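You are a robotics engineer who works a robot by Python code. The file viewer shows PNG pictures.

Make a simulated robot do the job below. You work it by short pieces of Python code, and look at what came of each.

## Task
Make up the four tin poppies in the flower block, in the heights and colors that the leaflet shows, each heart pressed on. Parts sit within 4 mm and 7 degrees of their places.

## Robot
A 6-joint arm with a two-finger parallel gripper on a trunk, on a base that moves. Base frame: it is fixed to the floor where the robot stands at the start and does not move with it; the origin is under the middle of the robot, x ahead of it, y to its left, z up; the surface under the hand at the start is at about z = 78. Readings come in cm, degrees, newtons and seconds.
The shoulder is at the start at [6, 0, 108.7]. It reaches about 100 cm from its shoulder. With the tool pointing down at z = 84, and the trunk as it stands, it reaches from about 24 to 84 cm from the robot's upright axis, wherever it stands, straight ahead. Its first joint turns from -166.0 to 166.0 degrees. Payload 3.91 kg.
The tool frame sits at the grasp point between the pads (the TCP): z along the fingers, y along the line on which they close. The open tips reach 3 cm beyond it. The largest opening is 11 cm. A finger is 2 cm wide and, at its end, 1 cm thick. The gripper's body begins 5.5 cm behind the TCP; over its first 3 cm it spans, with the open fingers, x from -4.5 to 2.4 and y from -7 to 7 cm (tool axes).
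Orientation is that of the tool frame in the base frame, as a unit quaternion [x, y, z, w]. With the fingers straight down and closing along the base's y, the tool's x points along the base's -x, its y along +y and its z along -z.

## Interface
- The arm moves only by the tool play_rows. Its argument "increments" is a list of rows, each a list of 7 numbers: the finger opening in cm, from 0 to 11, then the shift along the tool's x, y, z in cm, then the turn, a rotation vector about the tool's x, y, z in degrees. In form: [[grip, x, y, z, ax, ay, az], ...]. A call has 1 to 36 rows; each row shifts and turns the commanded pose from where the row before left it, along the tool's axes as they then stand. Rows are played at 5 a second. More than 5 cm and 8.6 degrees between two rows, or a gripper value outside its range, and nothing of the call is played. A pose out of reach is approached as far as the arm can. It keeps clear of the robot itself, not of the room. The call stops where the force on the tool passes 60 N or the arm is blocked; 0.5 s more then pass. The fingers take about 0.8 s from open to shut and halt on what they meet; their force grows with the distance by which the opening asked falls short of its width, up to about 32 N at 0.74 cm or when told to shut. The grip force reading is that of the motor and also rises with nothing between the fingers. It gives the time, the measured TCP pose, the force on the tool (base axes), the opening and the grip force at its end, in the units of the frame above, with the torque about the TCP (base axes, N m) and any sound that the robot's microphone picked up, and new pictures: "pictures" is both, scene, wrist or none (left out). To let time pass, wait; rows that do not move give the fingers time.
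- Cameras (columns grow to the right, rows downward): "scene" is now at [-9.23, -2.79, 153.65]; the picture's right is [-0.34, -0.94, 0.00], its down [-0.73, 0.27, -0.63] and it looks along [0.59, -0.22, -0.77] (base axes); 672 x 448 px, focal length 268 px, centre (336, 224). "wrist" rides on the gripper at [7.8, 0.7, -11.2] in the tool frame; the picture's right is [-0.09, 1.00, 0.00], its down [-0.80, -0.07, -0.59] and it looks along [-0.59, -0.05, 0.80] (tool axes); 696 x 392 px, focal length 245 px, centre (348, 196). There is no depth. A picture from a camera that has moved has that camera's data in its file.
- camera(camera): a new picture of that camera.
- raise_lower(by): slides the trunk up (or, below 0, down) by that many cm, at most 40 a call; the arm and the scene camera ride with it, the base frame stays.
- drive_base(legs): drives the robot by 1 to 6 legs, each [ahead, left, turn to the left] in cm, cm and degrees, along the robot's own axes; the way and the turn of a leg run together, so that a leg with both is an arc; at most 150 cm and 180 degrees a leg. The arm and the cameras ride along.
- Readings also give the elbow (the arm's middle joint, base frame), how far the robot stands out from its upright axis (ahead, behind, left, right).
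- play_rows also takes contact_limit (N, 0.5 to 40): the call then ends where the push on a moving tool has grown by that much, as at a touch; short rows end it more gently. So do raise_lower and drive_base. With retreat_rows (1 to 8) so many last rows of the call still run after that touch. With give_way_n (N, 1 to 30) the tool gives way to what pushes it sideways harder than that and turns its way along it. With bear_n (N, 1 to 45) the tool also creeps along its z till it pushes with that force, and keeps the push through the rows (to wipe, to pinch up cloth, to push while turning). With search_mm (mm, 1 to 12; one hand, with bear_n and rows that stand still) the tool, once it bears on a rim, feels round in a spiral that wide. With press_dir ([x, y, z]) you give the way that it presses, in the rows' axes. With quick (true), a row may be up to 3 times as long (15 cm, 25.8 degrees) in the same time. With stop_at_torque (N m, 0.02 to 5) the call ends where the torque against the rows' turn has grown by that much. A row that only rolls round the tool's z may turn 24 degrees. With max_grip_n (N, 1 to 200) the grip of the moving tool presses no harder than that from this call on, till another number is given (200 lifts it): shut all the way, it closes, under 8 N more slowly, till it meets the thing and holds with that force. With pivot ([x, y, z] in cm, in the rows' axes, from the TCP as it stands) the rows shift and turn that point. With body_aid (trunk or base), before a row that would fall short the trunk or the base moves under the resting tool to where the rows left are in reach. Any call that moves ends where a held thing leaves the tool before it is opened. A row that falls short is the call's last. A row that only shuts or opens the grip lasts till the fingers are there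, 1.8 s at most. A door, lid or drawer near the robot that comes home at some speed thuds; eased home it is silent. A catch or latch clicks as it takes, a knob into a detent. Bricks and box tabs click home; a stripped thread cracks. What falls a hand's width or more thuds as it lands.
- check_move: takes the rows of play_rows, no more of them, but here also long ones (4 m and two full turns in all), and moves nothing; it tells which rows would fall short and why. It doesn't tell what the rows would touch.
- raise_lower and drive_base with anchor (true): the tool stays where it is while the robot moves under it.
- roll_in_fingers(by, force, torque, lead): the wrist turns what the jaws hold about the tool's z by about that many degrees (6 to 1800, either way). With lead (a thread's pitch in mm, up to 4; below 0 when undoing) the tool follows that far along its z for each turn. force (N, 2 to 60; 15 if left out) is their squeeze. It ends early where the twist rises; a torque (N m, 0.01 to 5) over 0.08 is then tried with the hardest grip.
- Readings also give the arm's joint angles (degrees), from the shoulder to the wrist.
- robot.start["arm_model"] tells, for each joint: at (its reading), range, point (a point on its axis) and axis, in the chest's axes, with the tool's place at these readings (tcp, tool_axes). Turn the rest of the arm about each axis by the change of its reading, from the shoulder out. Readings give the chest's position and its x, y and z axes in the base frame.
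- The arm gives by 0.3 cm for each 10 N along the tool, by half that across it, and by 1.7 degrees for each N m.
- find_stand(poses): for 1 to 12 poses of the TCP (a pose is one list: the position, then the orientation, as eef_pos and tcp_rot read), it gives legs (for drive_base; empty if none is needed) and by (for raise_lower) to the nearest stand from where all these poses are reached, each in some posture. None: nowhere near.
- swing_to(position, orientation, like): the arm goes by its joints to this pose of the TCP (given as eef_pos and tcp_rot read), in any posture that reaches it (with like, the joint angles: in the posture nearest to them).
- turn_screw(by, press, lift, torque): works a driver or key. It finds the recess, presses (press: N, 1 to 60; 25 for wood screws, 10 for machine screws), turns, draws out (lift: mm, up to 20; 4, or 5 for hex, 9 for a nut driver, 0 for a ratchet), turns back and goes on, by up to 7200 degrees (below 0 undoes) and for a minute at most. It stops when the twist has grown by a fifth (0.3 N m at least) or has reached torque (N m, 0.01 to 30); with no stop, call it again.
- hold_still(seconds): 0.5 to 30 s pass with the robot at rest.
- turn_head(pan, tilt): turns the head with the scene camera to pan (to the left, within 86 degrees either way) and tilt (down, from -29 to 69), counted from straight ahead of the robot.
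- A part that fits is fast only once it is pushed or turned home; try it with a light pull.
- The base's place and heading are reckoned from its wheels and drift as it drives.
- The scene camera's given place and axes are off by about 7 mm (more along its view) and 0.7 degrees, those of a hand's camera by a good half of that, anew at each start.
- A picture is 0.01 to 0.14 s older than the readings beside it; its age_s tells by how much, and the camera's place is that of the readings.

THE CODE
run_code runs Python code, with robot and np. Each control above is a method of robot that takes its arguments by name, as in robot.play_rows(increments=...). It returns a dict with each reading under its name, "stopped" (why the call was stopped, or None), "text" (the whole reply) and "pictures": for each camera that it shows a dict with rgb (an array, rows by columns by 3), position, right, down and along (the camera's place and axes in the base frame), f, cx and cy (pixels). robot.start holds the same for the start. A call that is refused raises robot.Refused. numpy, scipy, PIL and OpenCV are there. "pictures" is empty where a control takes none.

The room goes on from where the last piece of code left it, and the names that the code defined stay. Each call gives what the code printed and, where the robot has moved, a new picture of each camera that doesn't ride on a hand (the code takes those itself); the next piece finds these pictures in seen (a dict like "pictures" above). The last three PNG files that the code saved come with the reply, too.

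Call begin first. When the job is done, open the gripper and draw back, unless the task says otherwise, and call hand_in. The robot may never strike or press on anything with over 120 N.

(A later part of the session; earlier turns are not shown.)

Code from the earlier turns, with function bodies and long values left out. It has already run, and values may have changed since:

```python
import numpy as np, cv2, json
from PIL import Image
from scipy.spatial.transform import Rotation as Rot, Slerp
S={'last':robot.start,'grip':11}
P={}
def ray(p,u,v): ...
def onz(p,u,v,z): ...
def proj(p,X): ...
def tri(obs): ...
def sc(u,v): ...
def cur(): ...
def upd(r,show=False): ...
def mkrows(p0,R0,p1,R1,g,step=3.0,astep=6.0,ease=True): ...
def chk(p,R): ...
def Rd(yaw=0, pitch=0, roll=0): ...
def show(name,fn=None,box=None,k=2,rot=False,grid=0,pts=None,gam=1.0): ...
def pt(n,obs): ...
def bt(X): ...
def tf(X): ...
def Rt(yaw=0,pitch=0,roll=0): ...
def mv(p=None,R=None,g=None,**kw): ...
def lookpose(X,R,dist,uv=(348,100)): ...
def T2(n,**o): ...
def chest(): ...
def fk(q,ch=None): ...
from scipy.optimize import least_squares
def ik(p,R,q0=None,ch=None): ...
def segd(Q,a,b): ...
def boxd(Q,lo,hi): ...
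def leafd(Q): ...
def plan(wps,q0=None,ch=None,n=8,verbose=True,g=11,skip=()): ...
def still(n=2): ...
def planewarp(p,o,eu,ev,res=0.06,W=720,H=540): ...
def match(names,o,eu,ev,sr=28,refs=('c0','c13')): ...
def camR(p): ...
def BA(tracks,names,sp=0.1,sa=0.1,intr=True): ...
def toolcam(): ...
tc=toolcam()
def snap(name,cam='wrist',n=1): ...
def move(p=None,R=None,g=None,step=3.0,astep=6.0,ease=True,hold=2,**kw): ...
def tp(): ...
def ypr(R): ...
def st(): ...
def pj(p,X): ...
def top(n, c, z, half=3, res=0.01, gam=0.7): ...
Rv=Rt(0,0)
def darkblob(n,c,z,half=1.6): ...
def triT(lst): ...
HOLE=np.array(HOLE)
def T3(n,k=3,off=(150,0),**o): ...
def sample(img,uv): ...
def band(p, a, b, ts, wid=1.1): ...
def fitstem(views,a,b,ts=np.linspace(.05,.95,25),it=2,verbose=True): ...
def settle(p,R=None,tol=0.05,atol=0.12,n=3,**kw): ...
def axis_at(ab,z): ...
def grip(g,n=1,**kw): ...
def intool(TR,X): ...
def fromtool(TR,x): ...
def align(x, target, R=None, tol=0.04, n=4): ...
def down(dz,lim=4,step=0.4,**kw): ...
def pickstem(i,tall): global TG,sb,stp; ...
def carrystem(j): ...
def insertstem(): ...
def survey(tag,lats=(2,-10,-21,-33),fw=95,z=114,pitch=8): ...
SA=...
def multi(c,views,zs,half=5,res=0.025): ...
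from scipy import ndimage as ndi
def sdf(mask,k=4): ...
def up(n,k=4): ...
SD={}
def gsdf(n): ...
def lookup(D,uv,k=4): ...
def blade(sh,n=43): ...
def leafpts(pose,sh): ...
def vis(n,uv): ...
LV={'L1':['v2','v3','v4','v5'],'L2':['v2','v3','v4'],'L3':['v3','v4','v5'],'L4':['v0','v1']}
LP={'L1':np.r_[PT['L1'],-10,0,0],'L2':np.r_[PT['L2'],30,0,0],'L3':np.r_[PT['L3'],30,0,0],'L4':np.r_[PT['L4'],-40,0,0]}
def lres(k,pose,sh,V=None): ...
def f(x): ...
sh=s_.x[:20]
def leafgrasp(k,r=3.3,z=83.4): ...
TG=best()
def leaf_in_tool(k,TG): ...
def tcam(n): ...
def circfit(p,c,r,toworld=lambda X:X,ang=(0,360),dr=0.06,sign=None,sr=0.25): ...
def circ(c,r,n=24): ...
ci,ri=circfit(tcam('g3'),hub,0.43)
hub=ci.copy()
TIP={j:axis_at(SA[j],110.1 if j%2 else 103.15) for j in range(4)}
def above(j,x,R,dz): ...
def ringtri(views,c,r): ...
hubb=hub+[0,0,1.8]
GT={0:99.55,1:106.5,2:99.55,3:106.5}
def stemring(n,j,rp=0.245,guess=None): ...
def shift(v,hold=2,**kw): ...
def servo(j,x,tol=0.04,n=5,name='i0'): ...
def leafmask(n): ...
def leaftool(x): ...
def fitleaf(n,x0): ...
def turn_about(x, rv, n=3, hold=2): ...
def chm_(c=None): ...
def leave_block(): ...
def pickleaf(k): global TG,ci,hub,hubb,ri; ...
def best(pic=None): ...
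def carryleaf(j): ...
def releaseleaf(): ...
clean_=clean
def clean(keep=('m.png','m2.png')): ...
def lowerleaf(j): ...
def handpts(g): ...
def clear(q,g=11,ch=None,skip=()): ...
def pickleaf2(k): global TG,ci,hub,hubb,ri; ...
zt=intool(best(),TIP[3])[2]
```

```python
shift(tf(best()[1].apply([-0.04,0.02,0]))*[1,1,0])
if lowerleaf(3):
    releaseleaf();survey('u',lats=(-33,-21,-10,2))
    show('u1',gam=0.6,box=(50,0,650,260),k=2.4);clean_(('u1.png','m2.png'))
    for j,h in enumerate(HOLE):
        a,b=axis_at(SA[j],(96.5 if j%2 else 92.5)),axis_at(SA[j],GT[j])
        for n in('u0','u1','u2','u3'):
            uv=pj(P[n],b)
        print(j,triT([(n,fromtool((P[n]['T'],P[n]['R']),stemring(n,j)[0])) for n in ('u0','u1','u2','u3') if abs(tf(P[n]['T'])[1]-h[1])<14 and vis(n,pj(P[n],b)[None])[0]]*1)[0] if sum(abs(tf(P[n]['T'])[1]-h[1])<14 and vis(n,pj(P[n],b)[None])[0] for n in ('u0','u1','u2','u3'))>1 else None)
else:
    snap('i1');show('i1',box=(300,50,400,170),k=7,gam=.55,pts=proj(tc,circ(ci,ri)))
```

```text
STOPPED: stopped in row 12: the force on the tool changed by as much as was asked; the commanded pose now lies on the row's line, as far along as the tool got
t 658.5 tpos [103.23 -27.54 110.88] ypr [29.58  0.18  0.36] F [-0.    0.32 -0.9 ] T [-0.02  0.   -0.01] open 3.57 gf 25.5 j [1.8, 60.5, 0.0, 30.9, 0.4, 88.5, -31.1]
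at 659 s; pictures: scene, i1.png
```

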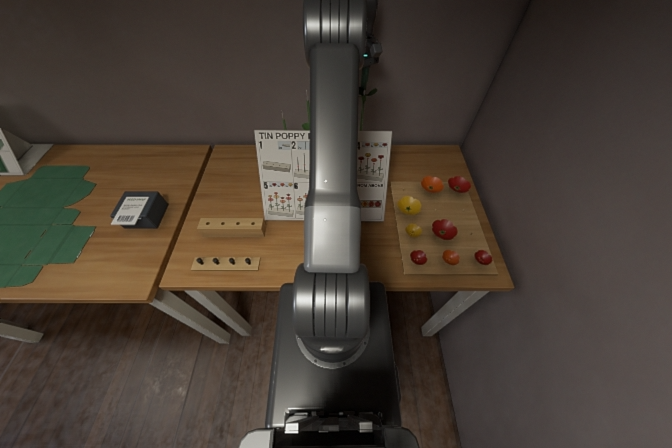

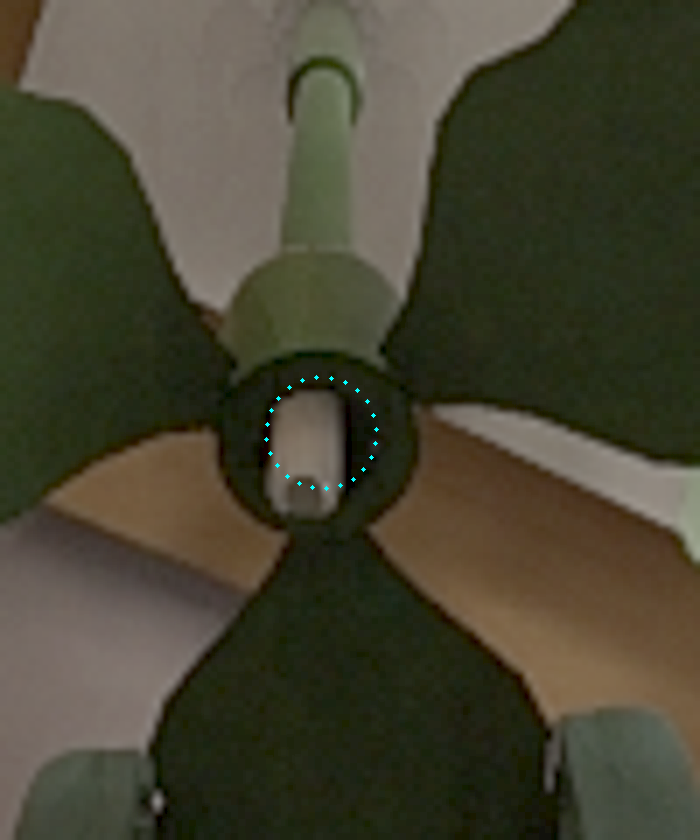

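```python
def piv(X,th,c=np.array([0.55,0,2.2])):return c+Rot.from_euler('y',th,degrees=True).apply(np.array(X)-c)
for th in(0,4,6,8,10,12):print(th,piv(ci,th),proj(tc,piv(ci,th)),proj(tc,piv(hubb+[0.78,0,0],th)),np.ptp(proj(tc,piv(circ(ci,0.78),th))[:,0]))
shift([0,0,0.5],hold=3);snap('i1',n=3);st()
ims=[show('i1',box=(320,75,372,140),k=9,gam=.5,pts=proj(tc,piv(np.vstack([circ(ci,ri),circ(ci,0.78),circ(hubb,0.78)[[0,1,2,3,21,22,23]]]),th))) for th in(6,8,10)]
Image.fromarray(np.hstack(ims)).save('m.png');clean_()
```

```text
0 [ 3.65 -0.01  2.88] [345.89 111.96] [344.96  89.1 ] 27.98868779193748
4 [ 3.69 -0.01  2.66] [345.78 112.5 ] [344.63  87.29] 28.405729242147117
6 [ 3.7  -0.01  2.55] [345.74 112.89] [344.47  86.51] 28.618745831523825
8 [ 3.71 -0.01  2.44] [345.7  113.37] [344.32  85.82] 28.830130896566743
10 [ 3.72 -0.01  2.33] [345.66 113.92] [344.17  85.22] 29.039477155619295
12 [ 3.72 -0.01  2.22] [345.64 114.55] [344.02  84.71] 29.246366143091507
t 659.4 tpos [103.21 -27.63 111.44] ypr [29.5   0.24  0.31] F [-0.32  0.63  0.3 ] T [ 0.02 -0.02  0.01] open 3.57 gf 26.0 j [1.9, 60.3, 0.0, 30.4, 0.4, 89.1, -31.1]
at 659 s; pictures: scene, m.png
```

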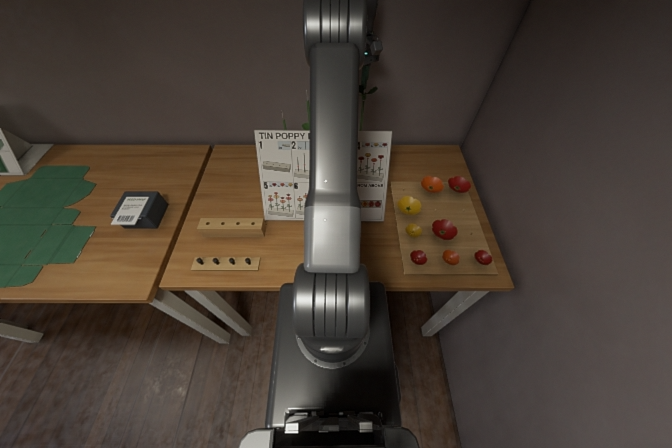

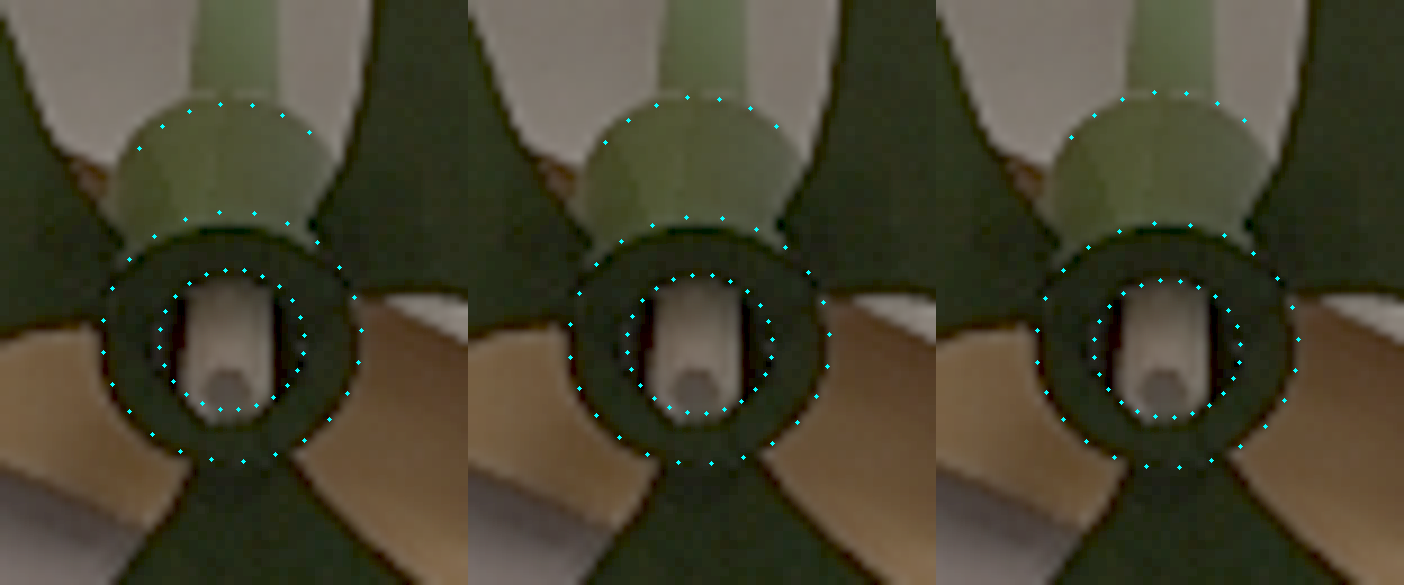

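```python
TH=9.0;hm=piv(ci+[0,0,0.9],TH);ht=piv(ci,TH);hb=piv(hubb,TH)
shift([0,0,0.3]);print(fromtool(best(),hm))
turn_about(hm,[0,-8.5,0],n=6);st();print(fromtool(best(),ht),fromtool(best(),hb))
down(0.3,2.5,0.1);still()
def borepic(n='i1'):
    snap(n,n=3);TR=(P[n]['T'],P[n]['R']);a,b=fromtool(TR,ht),fromtool(TR,hb);print('top',a,'bottom',b)
    tip=intool(TR,[b[0],b[1],TIP[3][2]]);sho=intool(TR,[b[0],b[1],92.6])
    print('expected tip px',proj(tc,tip))
    return show(n,box=(320,55,372,140),k=10,gam=.5,grid=10,pts=proj(tc,np.vstack([piv(circ(ci,ri),TH),[tip,sho]])))
borepic();clean_(('i1.png',))
```

```text
[ 99.85 -29.42 108.41]
t 661.8 tpos [102.74 -27.84 112.35] ypr [29.52  8.57  0.37] F [-0.45  0.38 -1.1 ] T [-0.04  0.04 -0.03] open 3.57 gf 25.3 j [3.4, 55.2, 0.0, 38.4, 5.0, 79.3, -33.3]
[ 99.85 -29.47 109.44] [ 99.83 -29.47 107.64]
top [ 99.89 -29.4  109.1 ] bottom [ 99.88 -29.4  107.3 ]
expected tip px [346.08 122.57]
at 663 s; pictures: scene, i1.png
```

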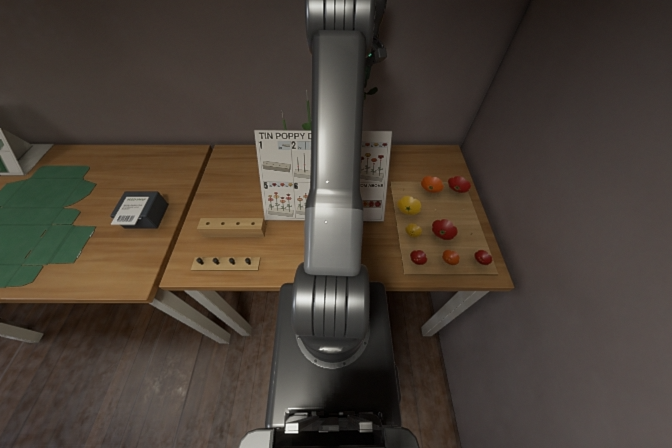

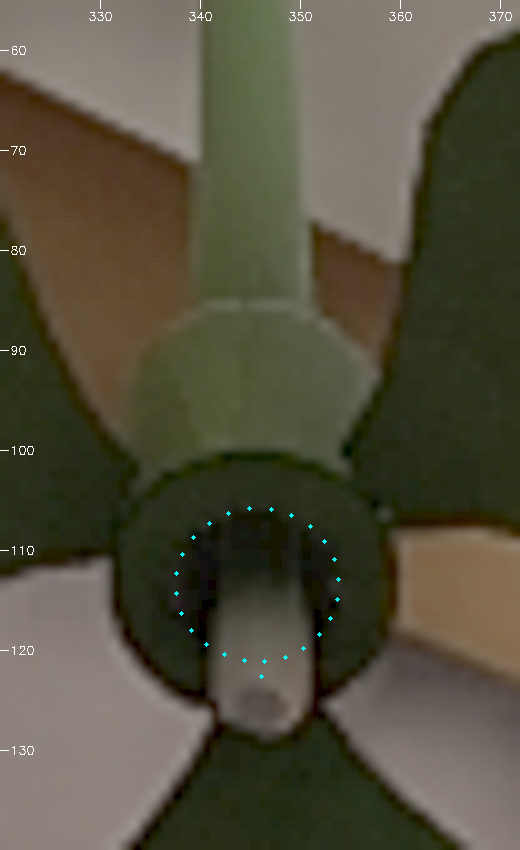

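```python
fwdv=np.array([np.cos(np.radians(29.5)),np.sin(np.radians(29.5)),0]);latv=np.array([-fwdv[1],fwdv[0],0])
shift(fwdv*0.15+[0,0,-0.15]);a=borepic()
shift([0,0,-0.2]);b=borepic('i2')
Image.fromarray(np.hstack([a,b])).save('m.png');clean_()
```

```text
top [ 99.96 -29.32 108.91] bottom [ 99.94 -29.31 107.11]
expected tip px [346.13 124.53]
top [ 99.98 -29.35 108.65] bottom [ 99.96 -29.35 106.85]
expected tip px [346.16 127.09]
at 665 s; pictures: scene, m.png
```

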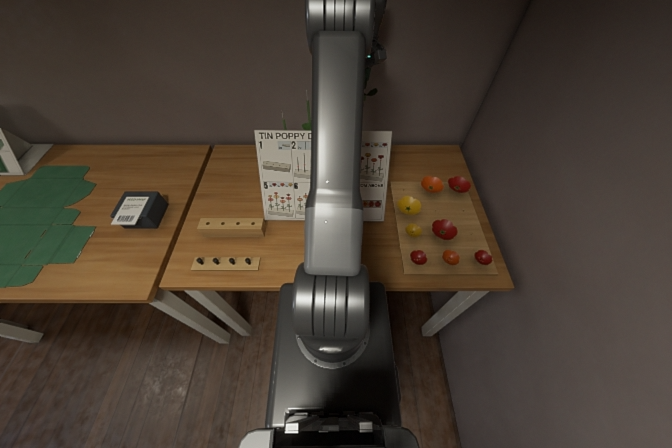

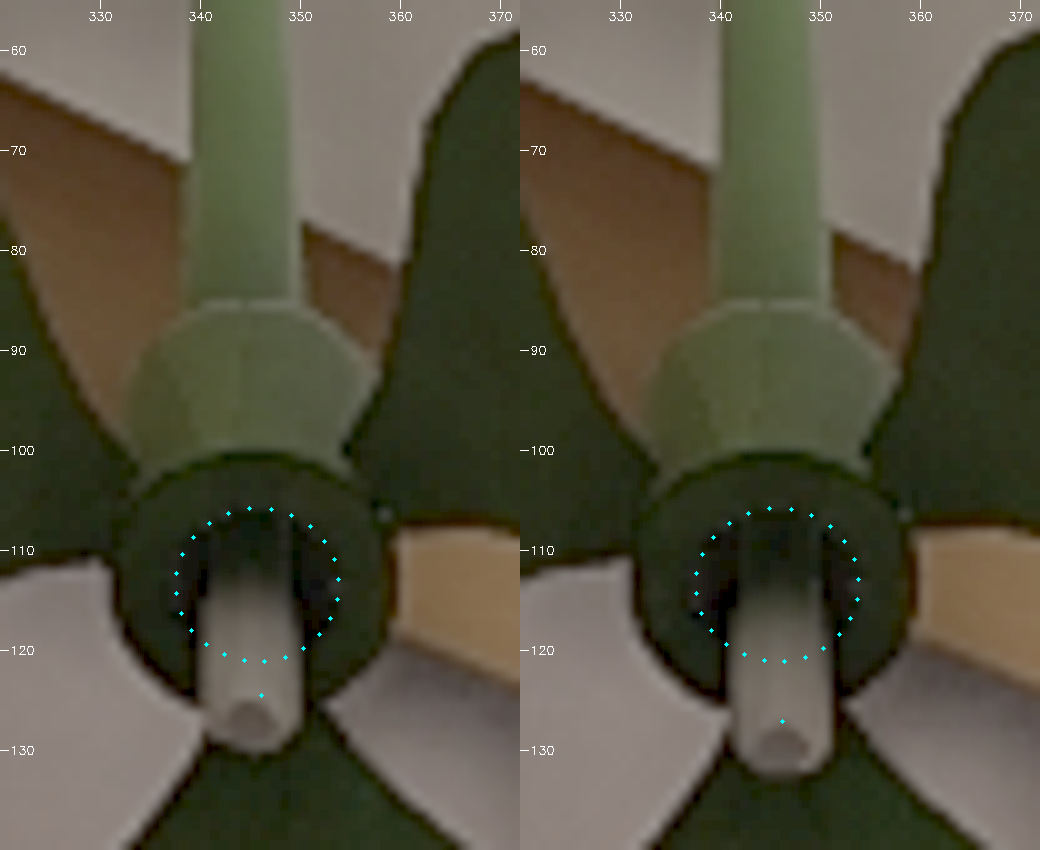

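```python
shift(fwdv*0.13);a=borepic()
Image.fromarray(a).save('m.png');clean_()
```

```text
top [100.09 -29.26 108.72] bottom [100.07 -29.25 106.92]
expected tip px [346.16 126.43]
at 665 s; pictures: scene, m.png
```

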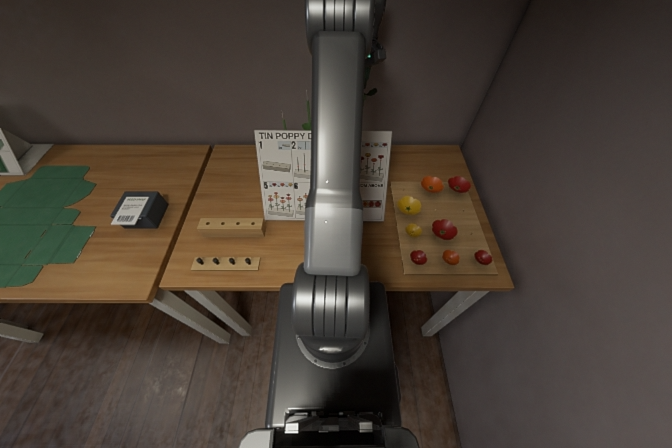

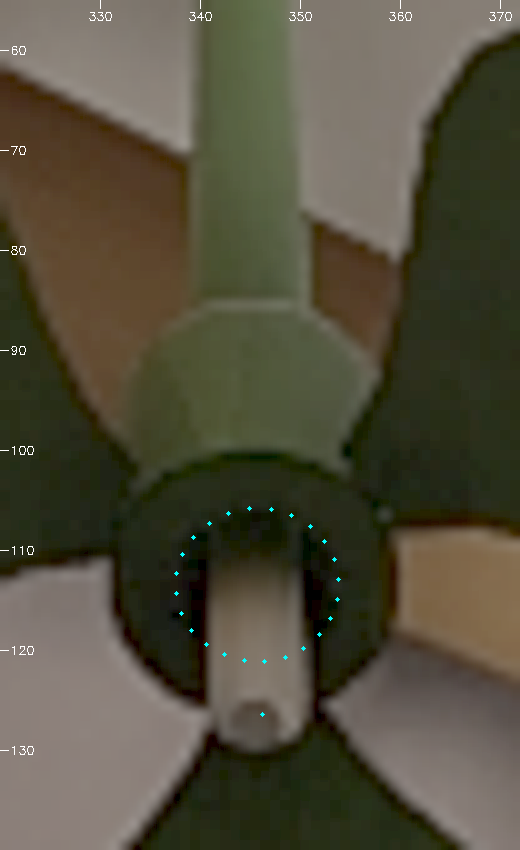

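```python
down(0.6,1.5,0.06);still();a=borepic();st()
Image.fromarray(a).save('m.png');clean_()
```

```text
top [100.03 -29.34 108.01] bottom [100.01 -29.34 106.21]
expected tip px [346.37 133.91]
t 668.3 tpos [102.94 -27.73 110.9 ] ypr [29.5   8.5   0.41] F [ 0.22 -0.03 -1.3 ] T [-0.01  0.01  0.04] open 3.57 gf 24.8 j [3.3, 56.1, 0.0, 39.0, 5.0, 77.9, -33.3]
at 668 s; pictures: scene, m.png
```

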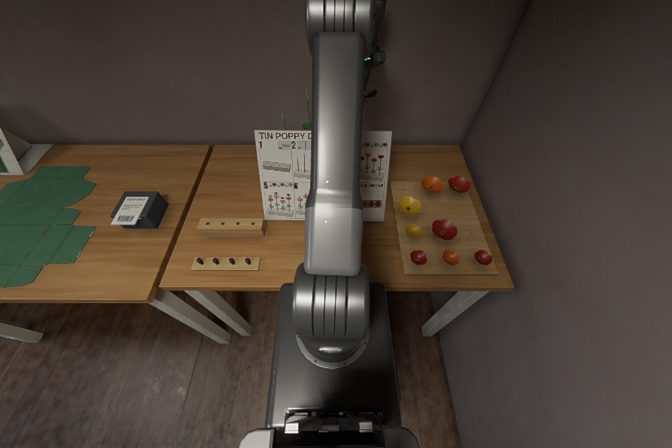

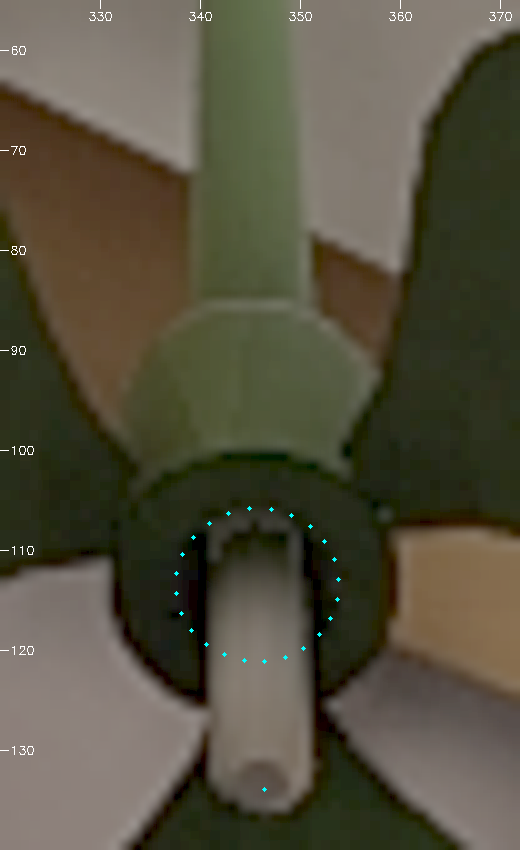

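```python
r=down(2.4,2.2,0.15);st()
if not r['stopped']:
    grip(0,2,max_grip_n=12)
    turn_about([0.55,0,2.2],[0,9.5,0],n=12);st();snap('i1',n=2)
    turn_about([0.55,0,2.2],[0,-3.0,0],n=4);st();snap('i2',n=2)
    ims=[show(n,box=(305,60,395,190),k=7,gam=.5,pts=proj(tc,piv(np.vstack([circ(ci,0.78),circ(hubb,0.78)[[0,1,2,3,21,22,23]]]),4))) for n in('i1','i2')]
    Image.fromarray(np.hstack(ims)).save('m.png');clean_();print(fromtool(best(),piv(ci+[0,0,.9],4)))
```

```text
t 671.8 tpos [103.04 -27.49 108.55] ypr [29.6   8.56  0.4 ] F [ 0.29 -0.53  0.2 ] T [-0.03 -0.02  0.03] open 3.57 gf 24.8 j [3.1, 57.1, 0.0, 40.9, 5.1, 74.9, -33.5]
t 675.4 tpos [103.37 -27.41 108.55] ypr [29.58 -0.81  0.14] F [ 0.03 -0.09 -0.2 ] T [ 0.01 -0.01 -0.01] open 3.56 gf 14.0 j [1.5, 62.0, 0.0, 31.8, -0.3, 86.8, -30.8]
t 676.7 tpos [103.21 -27.38 108.51] ypr [29.57  1.8   0.16] F [-0.76 -0.26 -0.8 ] T [-0.01 -0.    0.04] open 3.56 gf 13.3 j [1.9, 60.4, 0.0, 34.8, 1.1, 83.2, -31.3]
[100.05 -29.17 104.84]
at 677 s; pictures: scene, m.png
```

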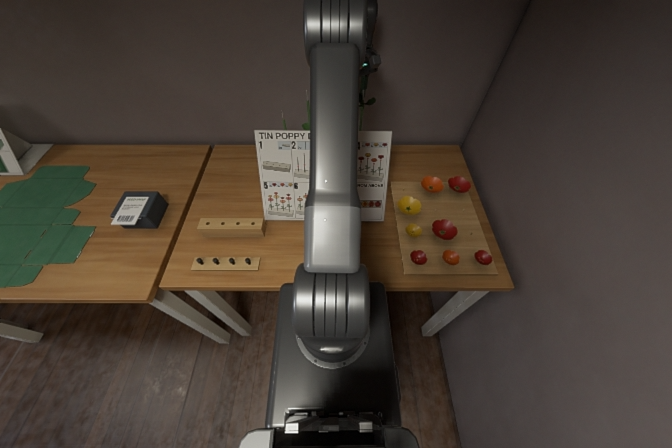

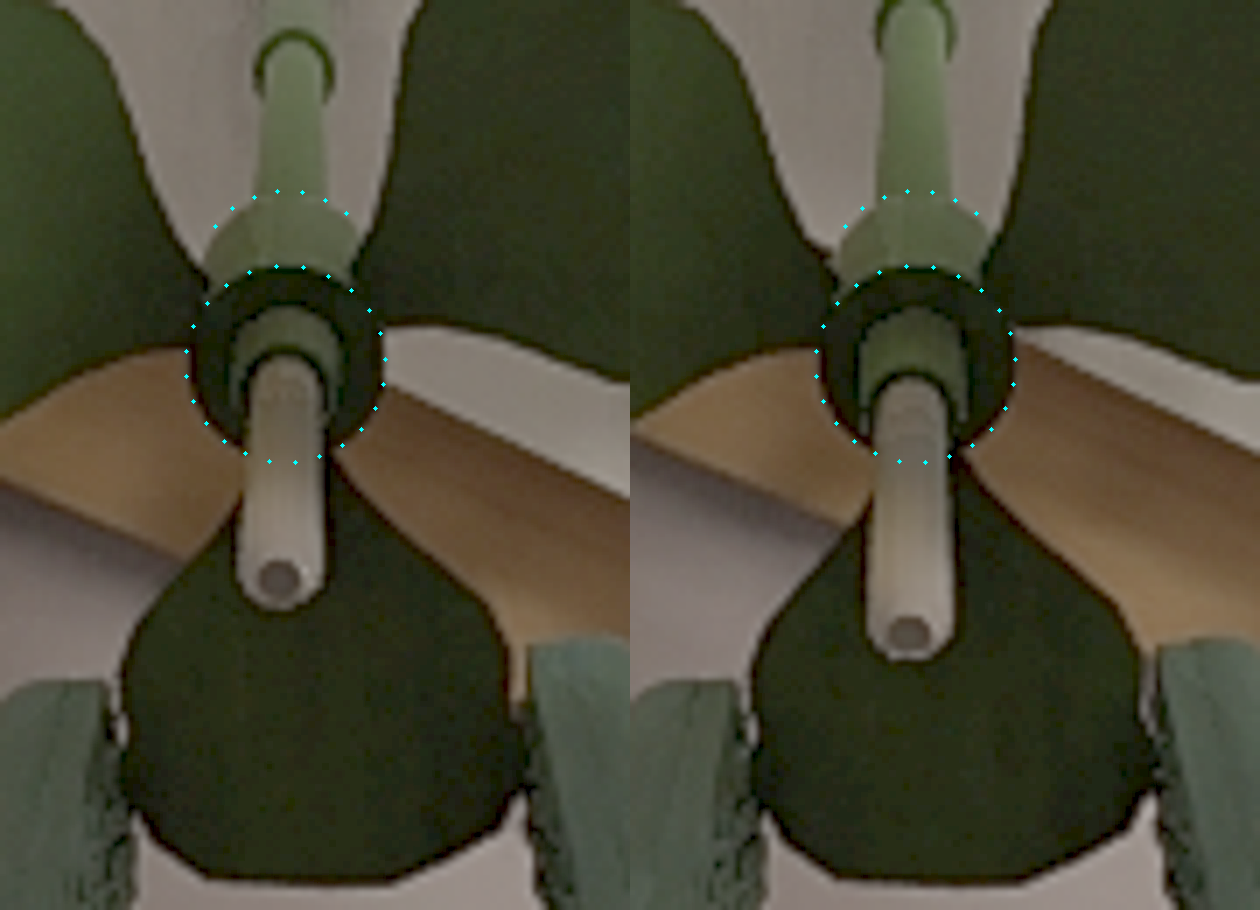

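```python
grip(0,2,max_grip_n=28);shift([0,-0.1,-0.2])
r=down(tp()[2]-(TIP[3][2]-8.2),2.2,0.25);st();print(fromtool(best(),piv(hubb,4)))
if not r['stopped']:
    releaseleaf();survey('u',lats=(-33,-21,-10,2))
    show('u1',gam=0.6,box=(50,0,650,260),k=2.4);clean_(('u1.png','m2.png'))
```

```text
t 683.8 tpos [103.22 -27.52 102.04] ypr [29.57  2.29 -0.02] F [ 0.04 -0.73 -0.5 ] T [ 0.02  0.01 -0.01] open 3.54 gf 24.7 j [2.0, 63.4, 0.0, 39.4, 1.2, 75.1, -31.6]
[100.07 -29.32  97.43]
t 685.5 tpos [103.25 -27.51 102.03] ypr [29.57  2.2   0.02] F [-0.16 -0.16  0.5 ] T [-0.02  0.02 -0.02] open 4.64 gf 0.0 j [2.0, 63.5, 0.0, 39.2, 1.2, 75.3, -31.6]
t 691.9 tpos [103.22 -27.64 115.67] ypr [29.53  2.18 -0.02] F [0.6 0.1 0.1] T [0.01 0.01 0.02] open 4.64 gf 0.1 j [2.1, 58.2, 0.0, 27.7, 1.1, 92.1, -31.3]
at 704 s; pictures: scene, m2.png, u1.png
```

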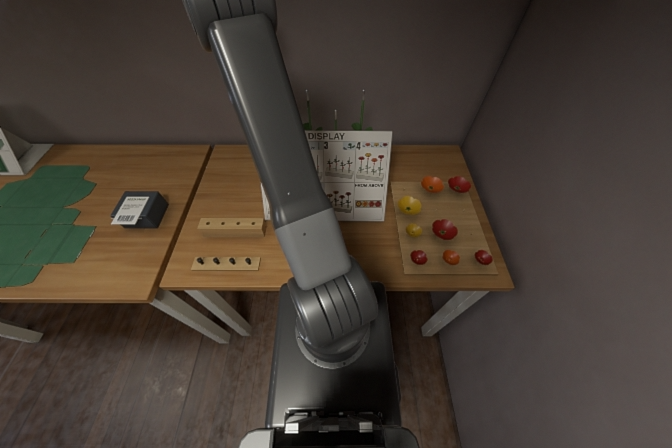

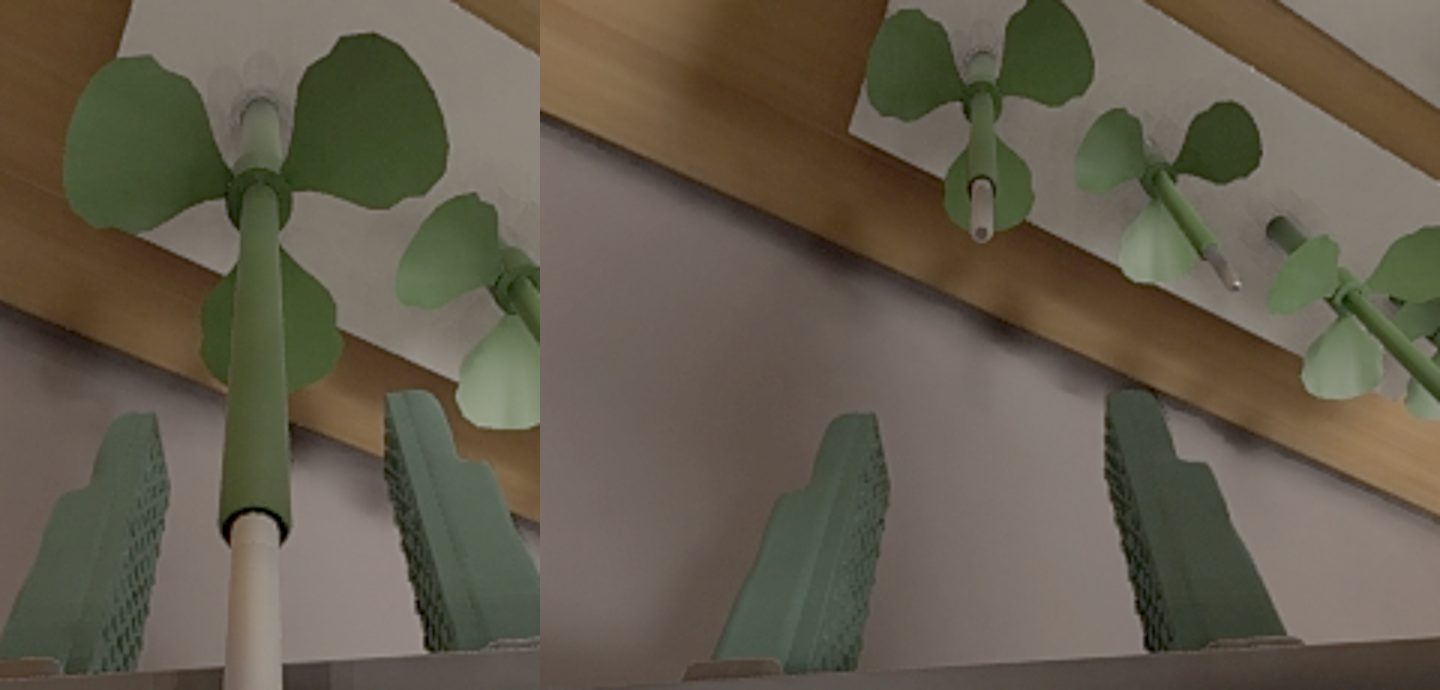

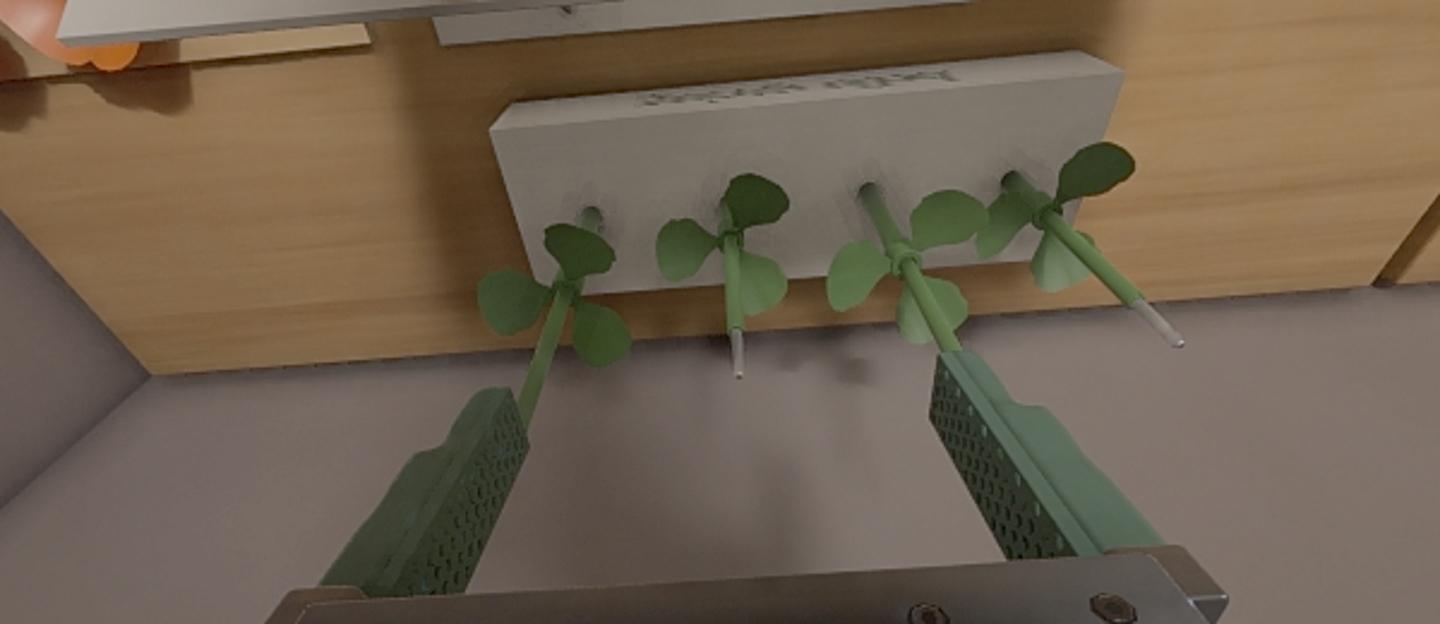

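```python
U=['u0','u1','u2','u3']
DM={n:leafmask(n) for n in U}
for j in range(4):
    x0=np.r_[axis_at(SA[j],94.4 if j%2 else 90.0),29.4,0,0]
    def f(x):
        o=[]
        for n in U:
            if abs(tf(P[n]['T'])[1]-x0[1])>20:continue
            m=vis(n,pj(P[n],leafpts(x0,sh)));o.append(lookup(DM[n],pj(P[n],leafpts(np.r_[x[:4],0,0],sh)))[m]-x[4])
        return np.concatenate(o)
    print(j,least_squares(f,np.r_[x0[:4],1.0],loss='cauchy',f_scale=0.6).x,'expected hub top',x0[2])
def crops(items,half=12,k=12,gam=.55):
    out=[]
    for n,X in items:
        u,v=pj(P[n],X);u0,v0=int(round(u))-half,int(round(v))-half
        im=np.pad(P[n]['rgb'],((50,50),(50,50),(0,0)))[v0+50:v0+50+2*half,u0+50:u0+50+2*half] if -30<u<720 and -30<v<420 else np.zeros((2*half,2*half,3),np.uint8)
        a=np.array(Image.fromarray(im).resize((2*half*k,)*2,Image.BICUBIC));a=np.ascontiguousarray((255*(a/255.)**gam).astype(np.uint8))
        cv2.circle(a,(int((u-u0)*k),int((v-v0)*k)),2,(0,255,255),-1);out.append(a)
    return np.hstack(out)
TIP={0:np.array([100.45,-2.33,103.15]),1:np.array([100.3,-11.31,110.1]),2:np.array([100.3,-20.3,103.15]),3:np.array([100.07,-29.31,110.1])}
Image.fromarray(np.vstack([crops([(n,TIP[j]) for n in U],10,13) for j in range(4)])).save('m.png');clean_()
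```

```text
0 [100.46  -2.4   89.84  30.43   1.21] expected hub top 90.0
1 [100.28 -11.32  94.49  29.88   0.88] expected hub top 94.4
2 [100.23 -20.35  89.96  28.57   1.13] expected hub top 90.0
3 [100.17 -29.28  94.48  29.32   1.18] expected hub top 94.4
at 704 s; pictures: m.png
```

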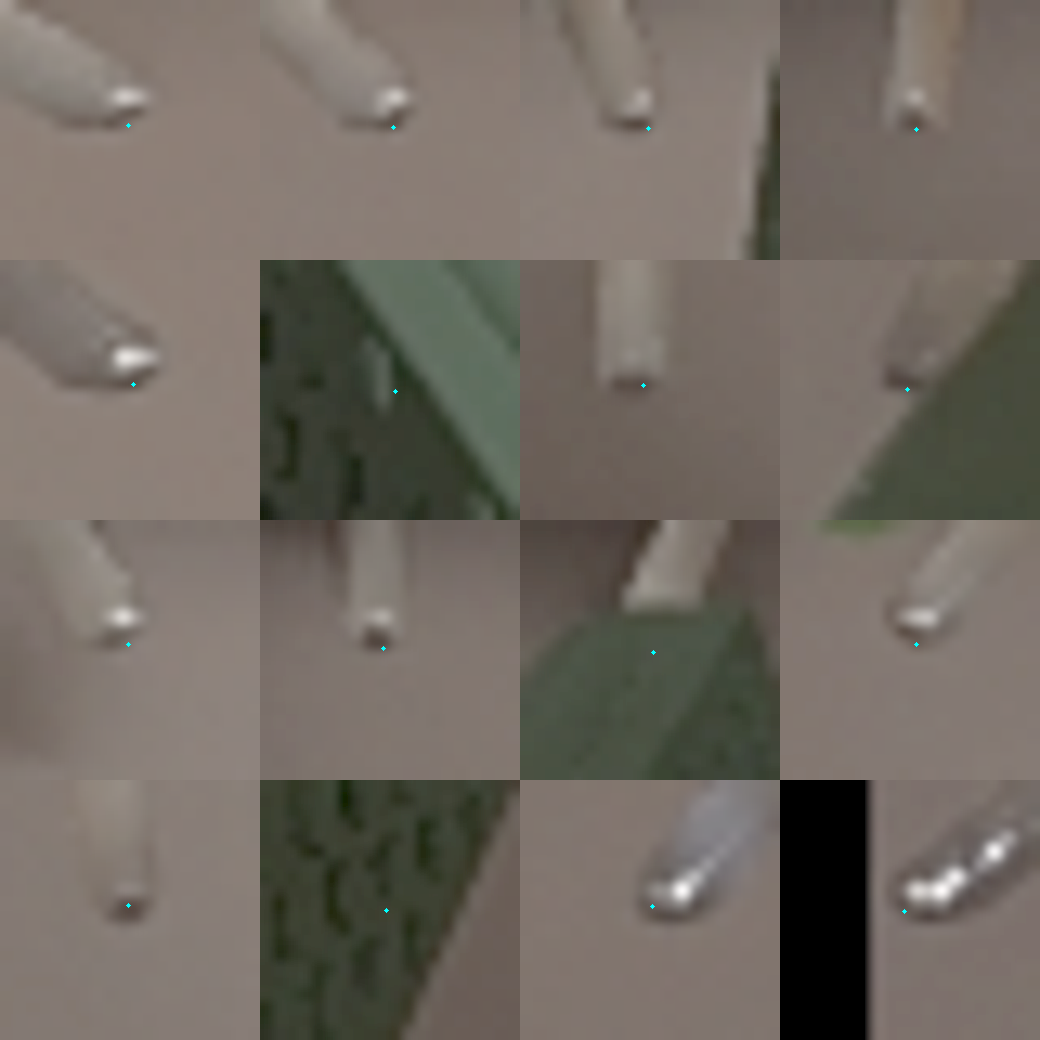

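```python
offs={0:dict(u0=(0,-15),u1=(0,-15),u2=(-12,-11),u3=(-2,-10)),1:dict(u0=(2,-12),u2=(-10,-3),u3=(-3,-7)),2:dict(u0=(-6,-12),u1=(-6,-11),u3=(0,-13)),3:dict(u0=(-1,3),u2=(12,-3),u3=(16,-8))}
for j,o in offs.items():
    X,e=tri([(P[n],*(pj(P[n],TIP[j])+np.array(d_)/13)) for n,d_ in o.items()]);print(j,tf(X),np.array(e).ravel());TIP[j]=tf(X)
def csdf(n):
    if ('c',n) not in SD or SD[('c',n)][0] is not P[n]:
        a=cv2.GaussianBlur(up(n),(0,0),1.5)+2;R_,G_,B_=a[...,0],a[...,1],a[...,2]
        m=(B_/R_<0.2)|(G_/R_<0.53);m=ndi.binary_fill_holes(ndi.binary_closing(m,iterations=2))
        SD[('c',n)]=(P[n],sdf(m))
    return SD[('c',n)][1]
CP={'BRf':[85.8,-66.0],'BO':[85.85,-56.0],'BY':[75.95,-45.9],'BRn':[65.85,-55.85],'SY':[65.95,-45.85],'SR1':[55.95,-45.8],'SO':[55.85,-55.8],'SR2':[55.8,-65.8]}
CV={'BRf':['v0','v1','v2'],'BO':['v0','v1','v2'],'BY':['v2','v4','v6'],'BRn':['v3','v4','v5','v6'],'SY':['v3','v4','v6'],'SR1':['v5','v6'],'SO':['v5','v6'],'SR2':['v5','v6']}
rows=[]
for k in CP:
    n=CV[k][1] if k[0]=='B' else CV[k][-1 if k!='SR2' else 0];rows.append(top(n,CP[k],82.1 if k[0]=='B' else 81.6,4.6,0.026)[0])
Image.fromarray(np.vstack([np.hstack(rows[:4]),np.hstack(rows[4:])])).save('m.png')
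Image.fromarray(np.hstack([(csdf(n)<0)[::4,::4][:,130:600] for n in('v1','v4','v6')]).astype(np.uint8)*255).save('m2.png')
```

```text
0 [100.37  -2.37 103.1 ] [-0.2  0.1 -0.3  0.2  0.6 -0.1 -0.3 -0.2]
1 [100.25 -11.34 110.08] [-0.3  0.3  0.3 -0.3 -0.3  0. ]
2 [100.25 -20.33 103.05] [-0.1 -0.   0.1 -0.1 -0.   0.1]
3 [100.11 -29.3  110.04] [-0.  -0.4 -0.   0.   0.   0.4]
at 704 s; pictures: m.png, m2.png
```

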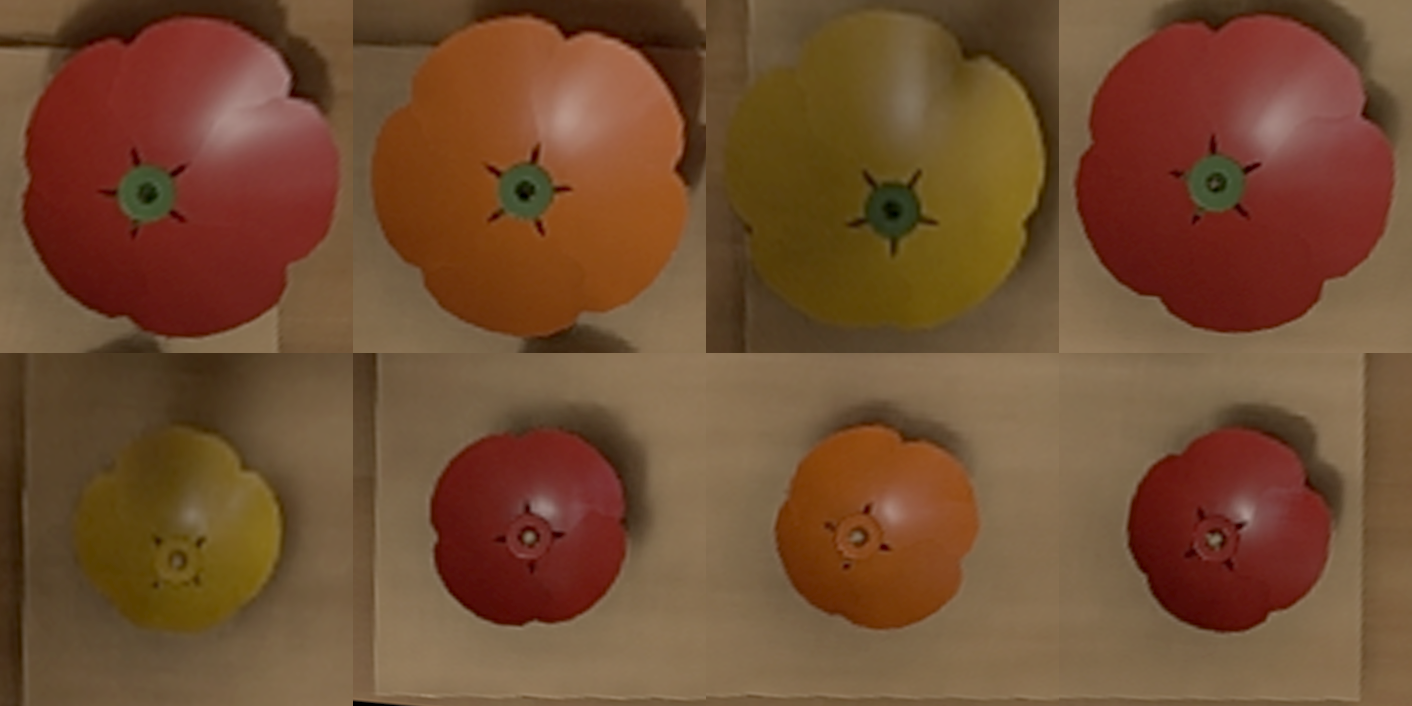

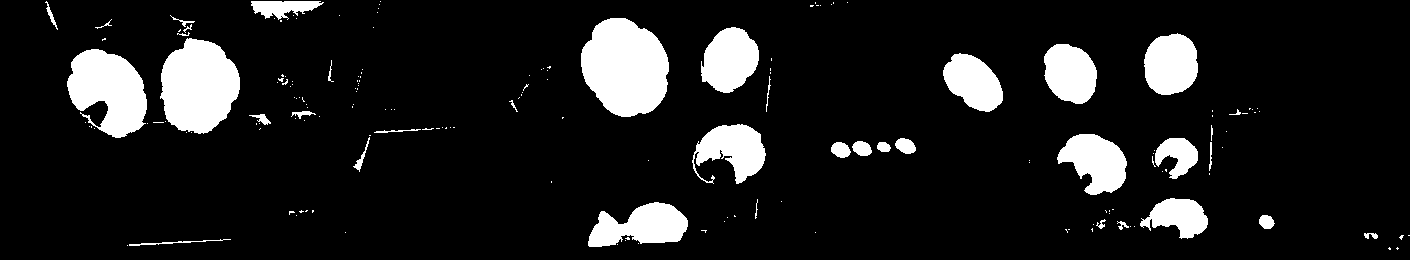

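```python
CA={'BRf':53.5,'BO':21.,'BY':1.5,'BRn':42.5,'SY':0.,'SR1':45.,'SO':25.,'SR2':-7.}
def slits(p,c,nf,toworld=lambda X:X,rr=(0.85,1.15)):
    a=np.radians(np.arange(0,360,1.));r_=np.linspace(*rr,5)
    X=np.array(c)+np.stack([np.outer(r_,np.cos(a)),np.outer(r_,np.sin(a)),np.outer((r_-0.7)*0.35,np.ones(360))*(1 if toworld is bt else -1)],-1)
    g=np.log(sample(p['rgb'].astype(np.float32).sum(2),proj(p,toworld(X.reshape(-1,3))).reshape(5,360,2))+10).mean(0)
    g=np.maximum(ndi.median_filter(g,41,mode='wrap')-g,0);z_=(g*np.exp(1j*nf*a)).sum()
    return np.degrees(np.angle(z_))/nf
leave_block()
k='BRn';Rg=Rt(-11.5,0);c=CP[k]
wps=[([80,-48,119],Rv),([c[0],c[1],105],Rg),([c[0],c[1],89],Rg)]
plan(wps,g=9.4,skip=('tray','table'))
mv(*wps[0],g=9.4);mv(*wps[1]);mv(*wps[2]);snap('g0',n=2)
X,e=ringtri(['v3','v4','v5','g0'],np.r_[c,80.1],0.72);print(X,e.ravel())
print(circfit(P['g0'],X,0.72,bt),circfit(P['g0'],X,0.3,bt,sr=0.1),slits(P['g0'],X,5,bt))
show('g0',box=(250,60,450,230),k=6,gam=.65,pts=pj(P['g0'],np.vstack([circ(X,0.72),circ(np.r_[X[:2],82.1],4.15,60)])));clean_(('g0.png',))
```

```text
[ 80. -48. 119.] err 0.00 dq 7 q [ 25.  35.  64.   0.  81. -25.] clear 8.4 stems
[ 65.85 -55.85 105.  ] err 0.00 dq 4 q [ 40.  37.  86.   0.  57. -29.] clear 13.0 rwall
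[ 65.85 -55.85  89.  ] err 0.00 dq 3 q [ 40.  54.  90.   0.  37. -29.] clear 13.0 rwall
[ 65.88 -55.83  80.15] [ 0.   0.4 -0.3 -0.7 -0.4  0.2  0.8 -0.2]
(array([ 65.87, -55.89,  80.15]), np.float64(0.7934608750364047)) (array([ 65.86, -55.88,  80.15]), np.float64(0.29472413556178145)) 4.368253162705956
at 716 s; pictures: scene, g0.png
```

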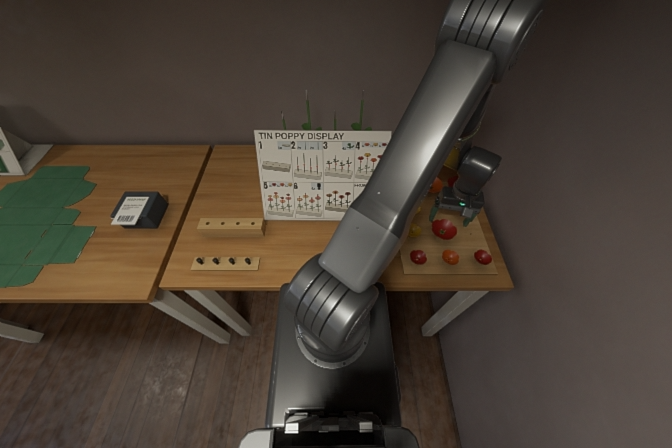

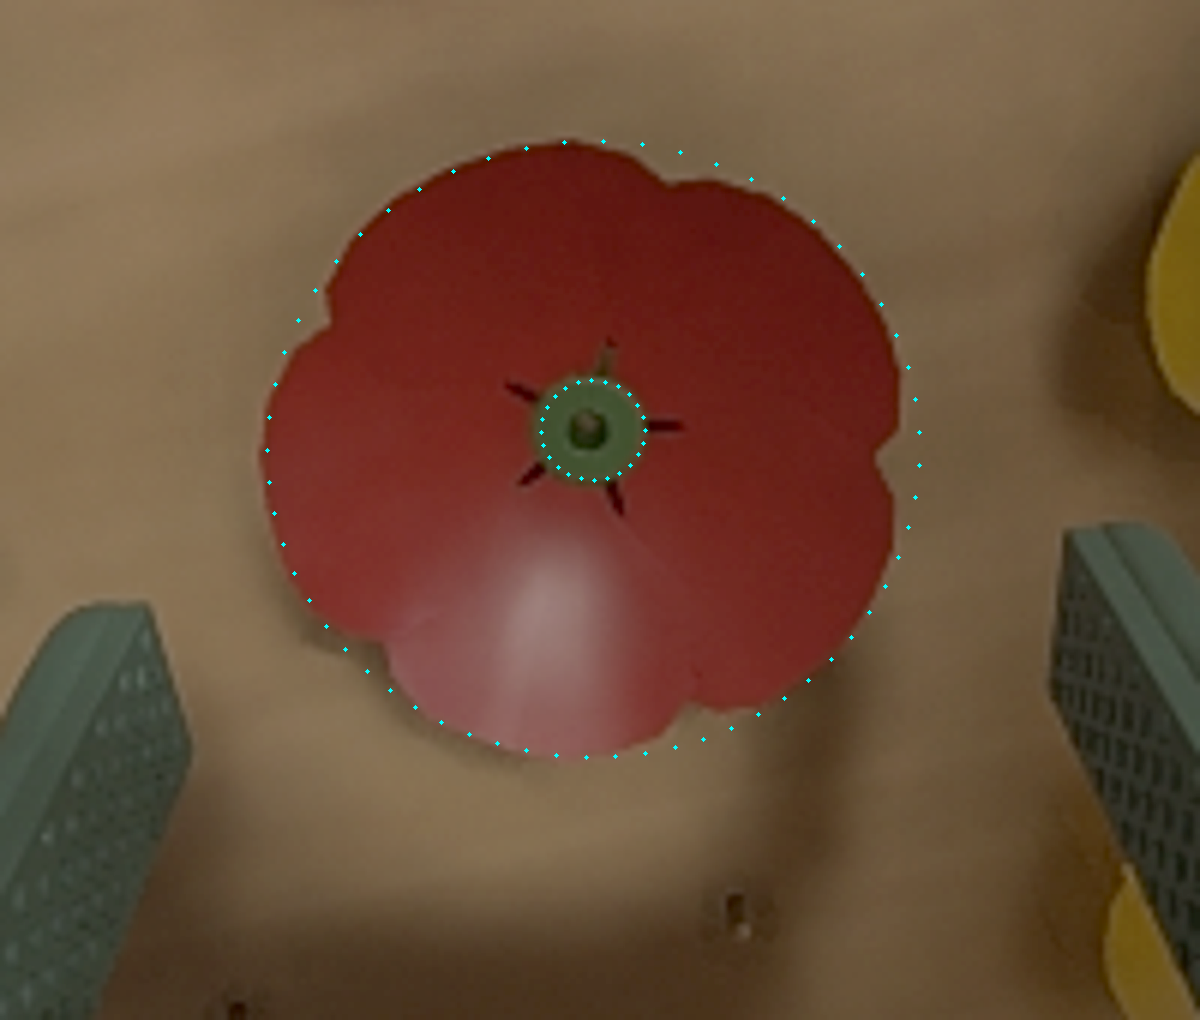

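```python
def gripcup(k,c,yaw,yoff,zg,g_open,g_near,wrange,zh,ro,f=15):
    global hub,hubb,TG,Rg
    Rg=Rt(yaw,0);g0=np.r_[c[:2],zg]+tf(Rg.apply([0,yoff,0]))
    mv(g0+[0,0,2.5],Rg,g=g_open);settle(g0+[0,0,2.5],Rg,tol=0.07,atol=0.3,n=2)
    r=mv(g0,Rg,step=0.4,contact_limit=2.5)
    if r['stopped']:st();return False
    settle(g0,Rg,tol=0.07,atol=0.35,n=2);snap('g1',n=2)
    grip(g_near);grip(0,3,max_grip_n=7);still(2);grip(0,3,max_grip_n=f);st();snap('g2',n=2);TG=best()
    h0=intool(TG,np.r_[c[:2],zh])
    if wrange[0]<S['last']['opening']<wrange[1]:
        r=down(-1.0,4,0.15)
        if not r['stopped']:r=down(-3.0,4,0.4)
        st()
    snap('g3',n=3)
    co,r1=circfit(tcam('g3'),h0,ro);ci_,r2=circfit(tcam('g3'),co,0.29,sr=0.12);print(h0,co,r1,ci_,r2);hub=(co+ci_)/2
    Image.fromarray(np.hstack([show(n,box=(255,70,440,250),k=4,gam=0.65,pts=proj(tc,np.vstack([circ(co,r1),circ(ci_,r2,8)]))) for n in('g1','g3')])).save('m.png');clean_()
    return True
gripcup('BRn',np.array([65.87,-55.88]),-13.6,-0.12,84.2,9.4,8.7,(7.6,8.6),80.15,0.79)
```

```text
t 724.5 tpos [ 65.87 -55.95  84.2 ] ypr [-13.52  -0.26  -0.08] F [ 1.08 -0.05 -0.1 ] T [0.03 0.02 0.01] open 8.11 gf 15.8 j [40.2, 59.5, 0.0, 88.9, -0.4, 31.7, -26.1]
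t 728.5 tpos [ 65.77 -56.    88.22] ypr [-13.45  -0.19  -0.13] F [ 0.15  1.11 -0.6 ] T [ 0.01 -0.04  0.  ] open 8.08 gf 15.2 j [40.3, 54.5, 0.0, 89.8, -0.4, 35.7, -26.3]
[-0.    0.07  4.05] [0.06 0.13 4.05] 0.7873783138622086 [0.05 0.13 4.05] 0.27977690466385263
at 729 s; pictures: scene, m.png
```

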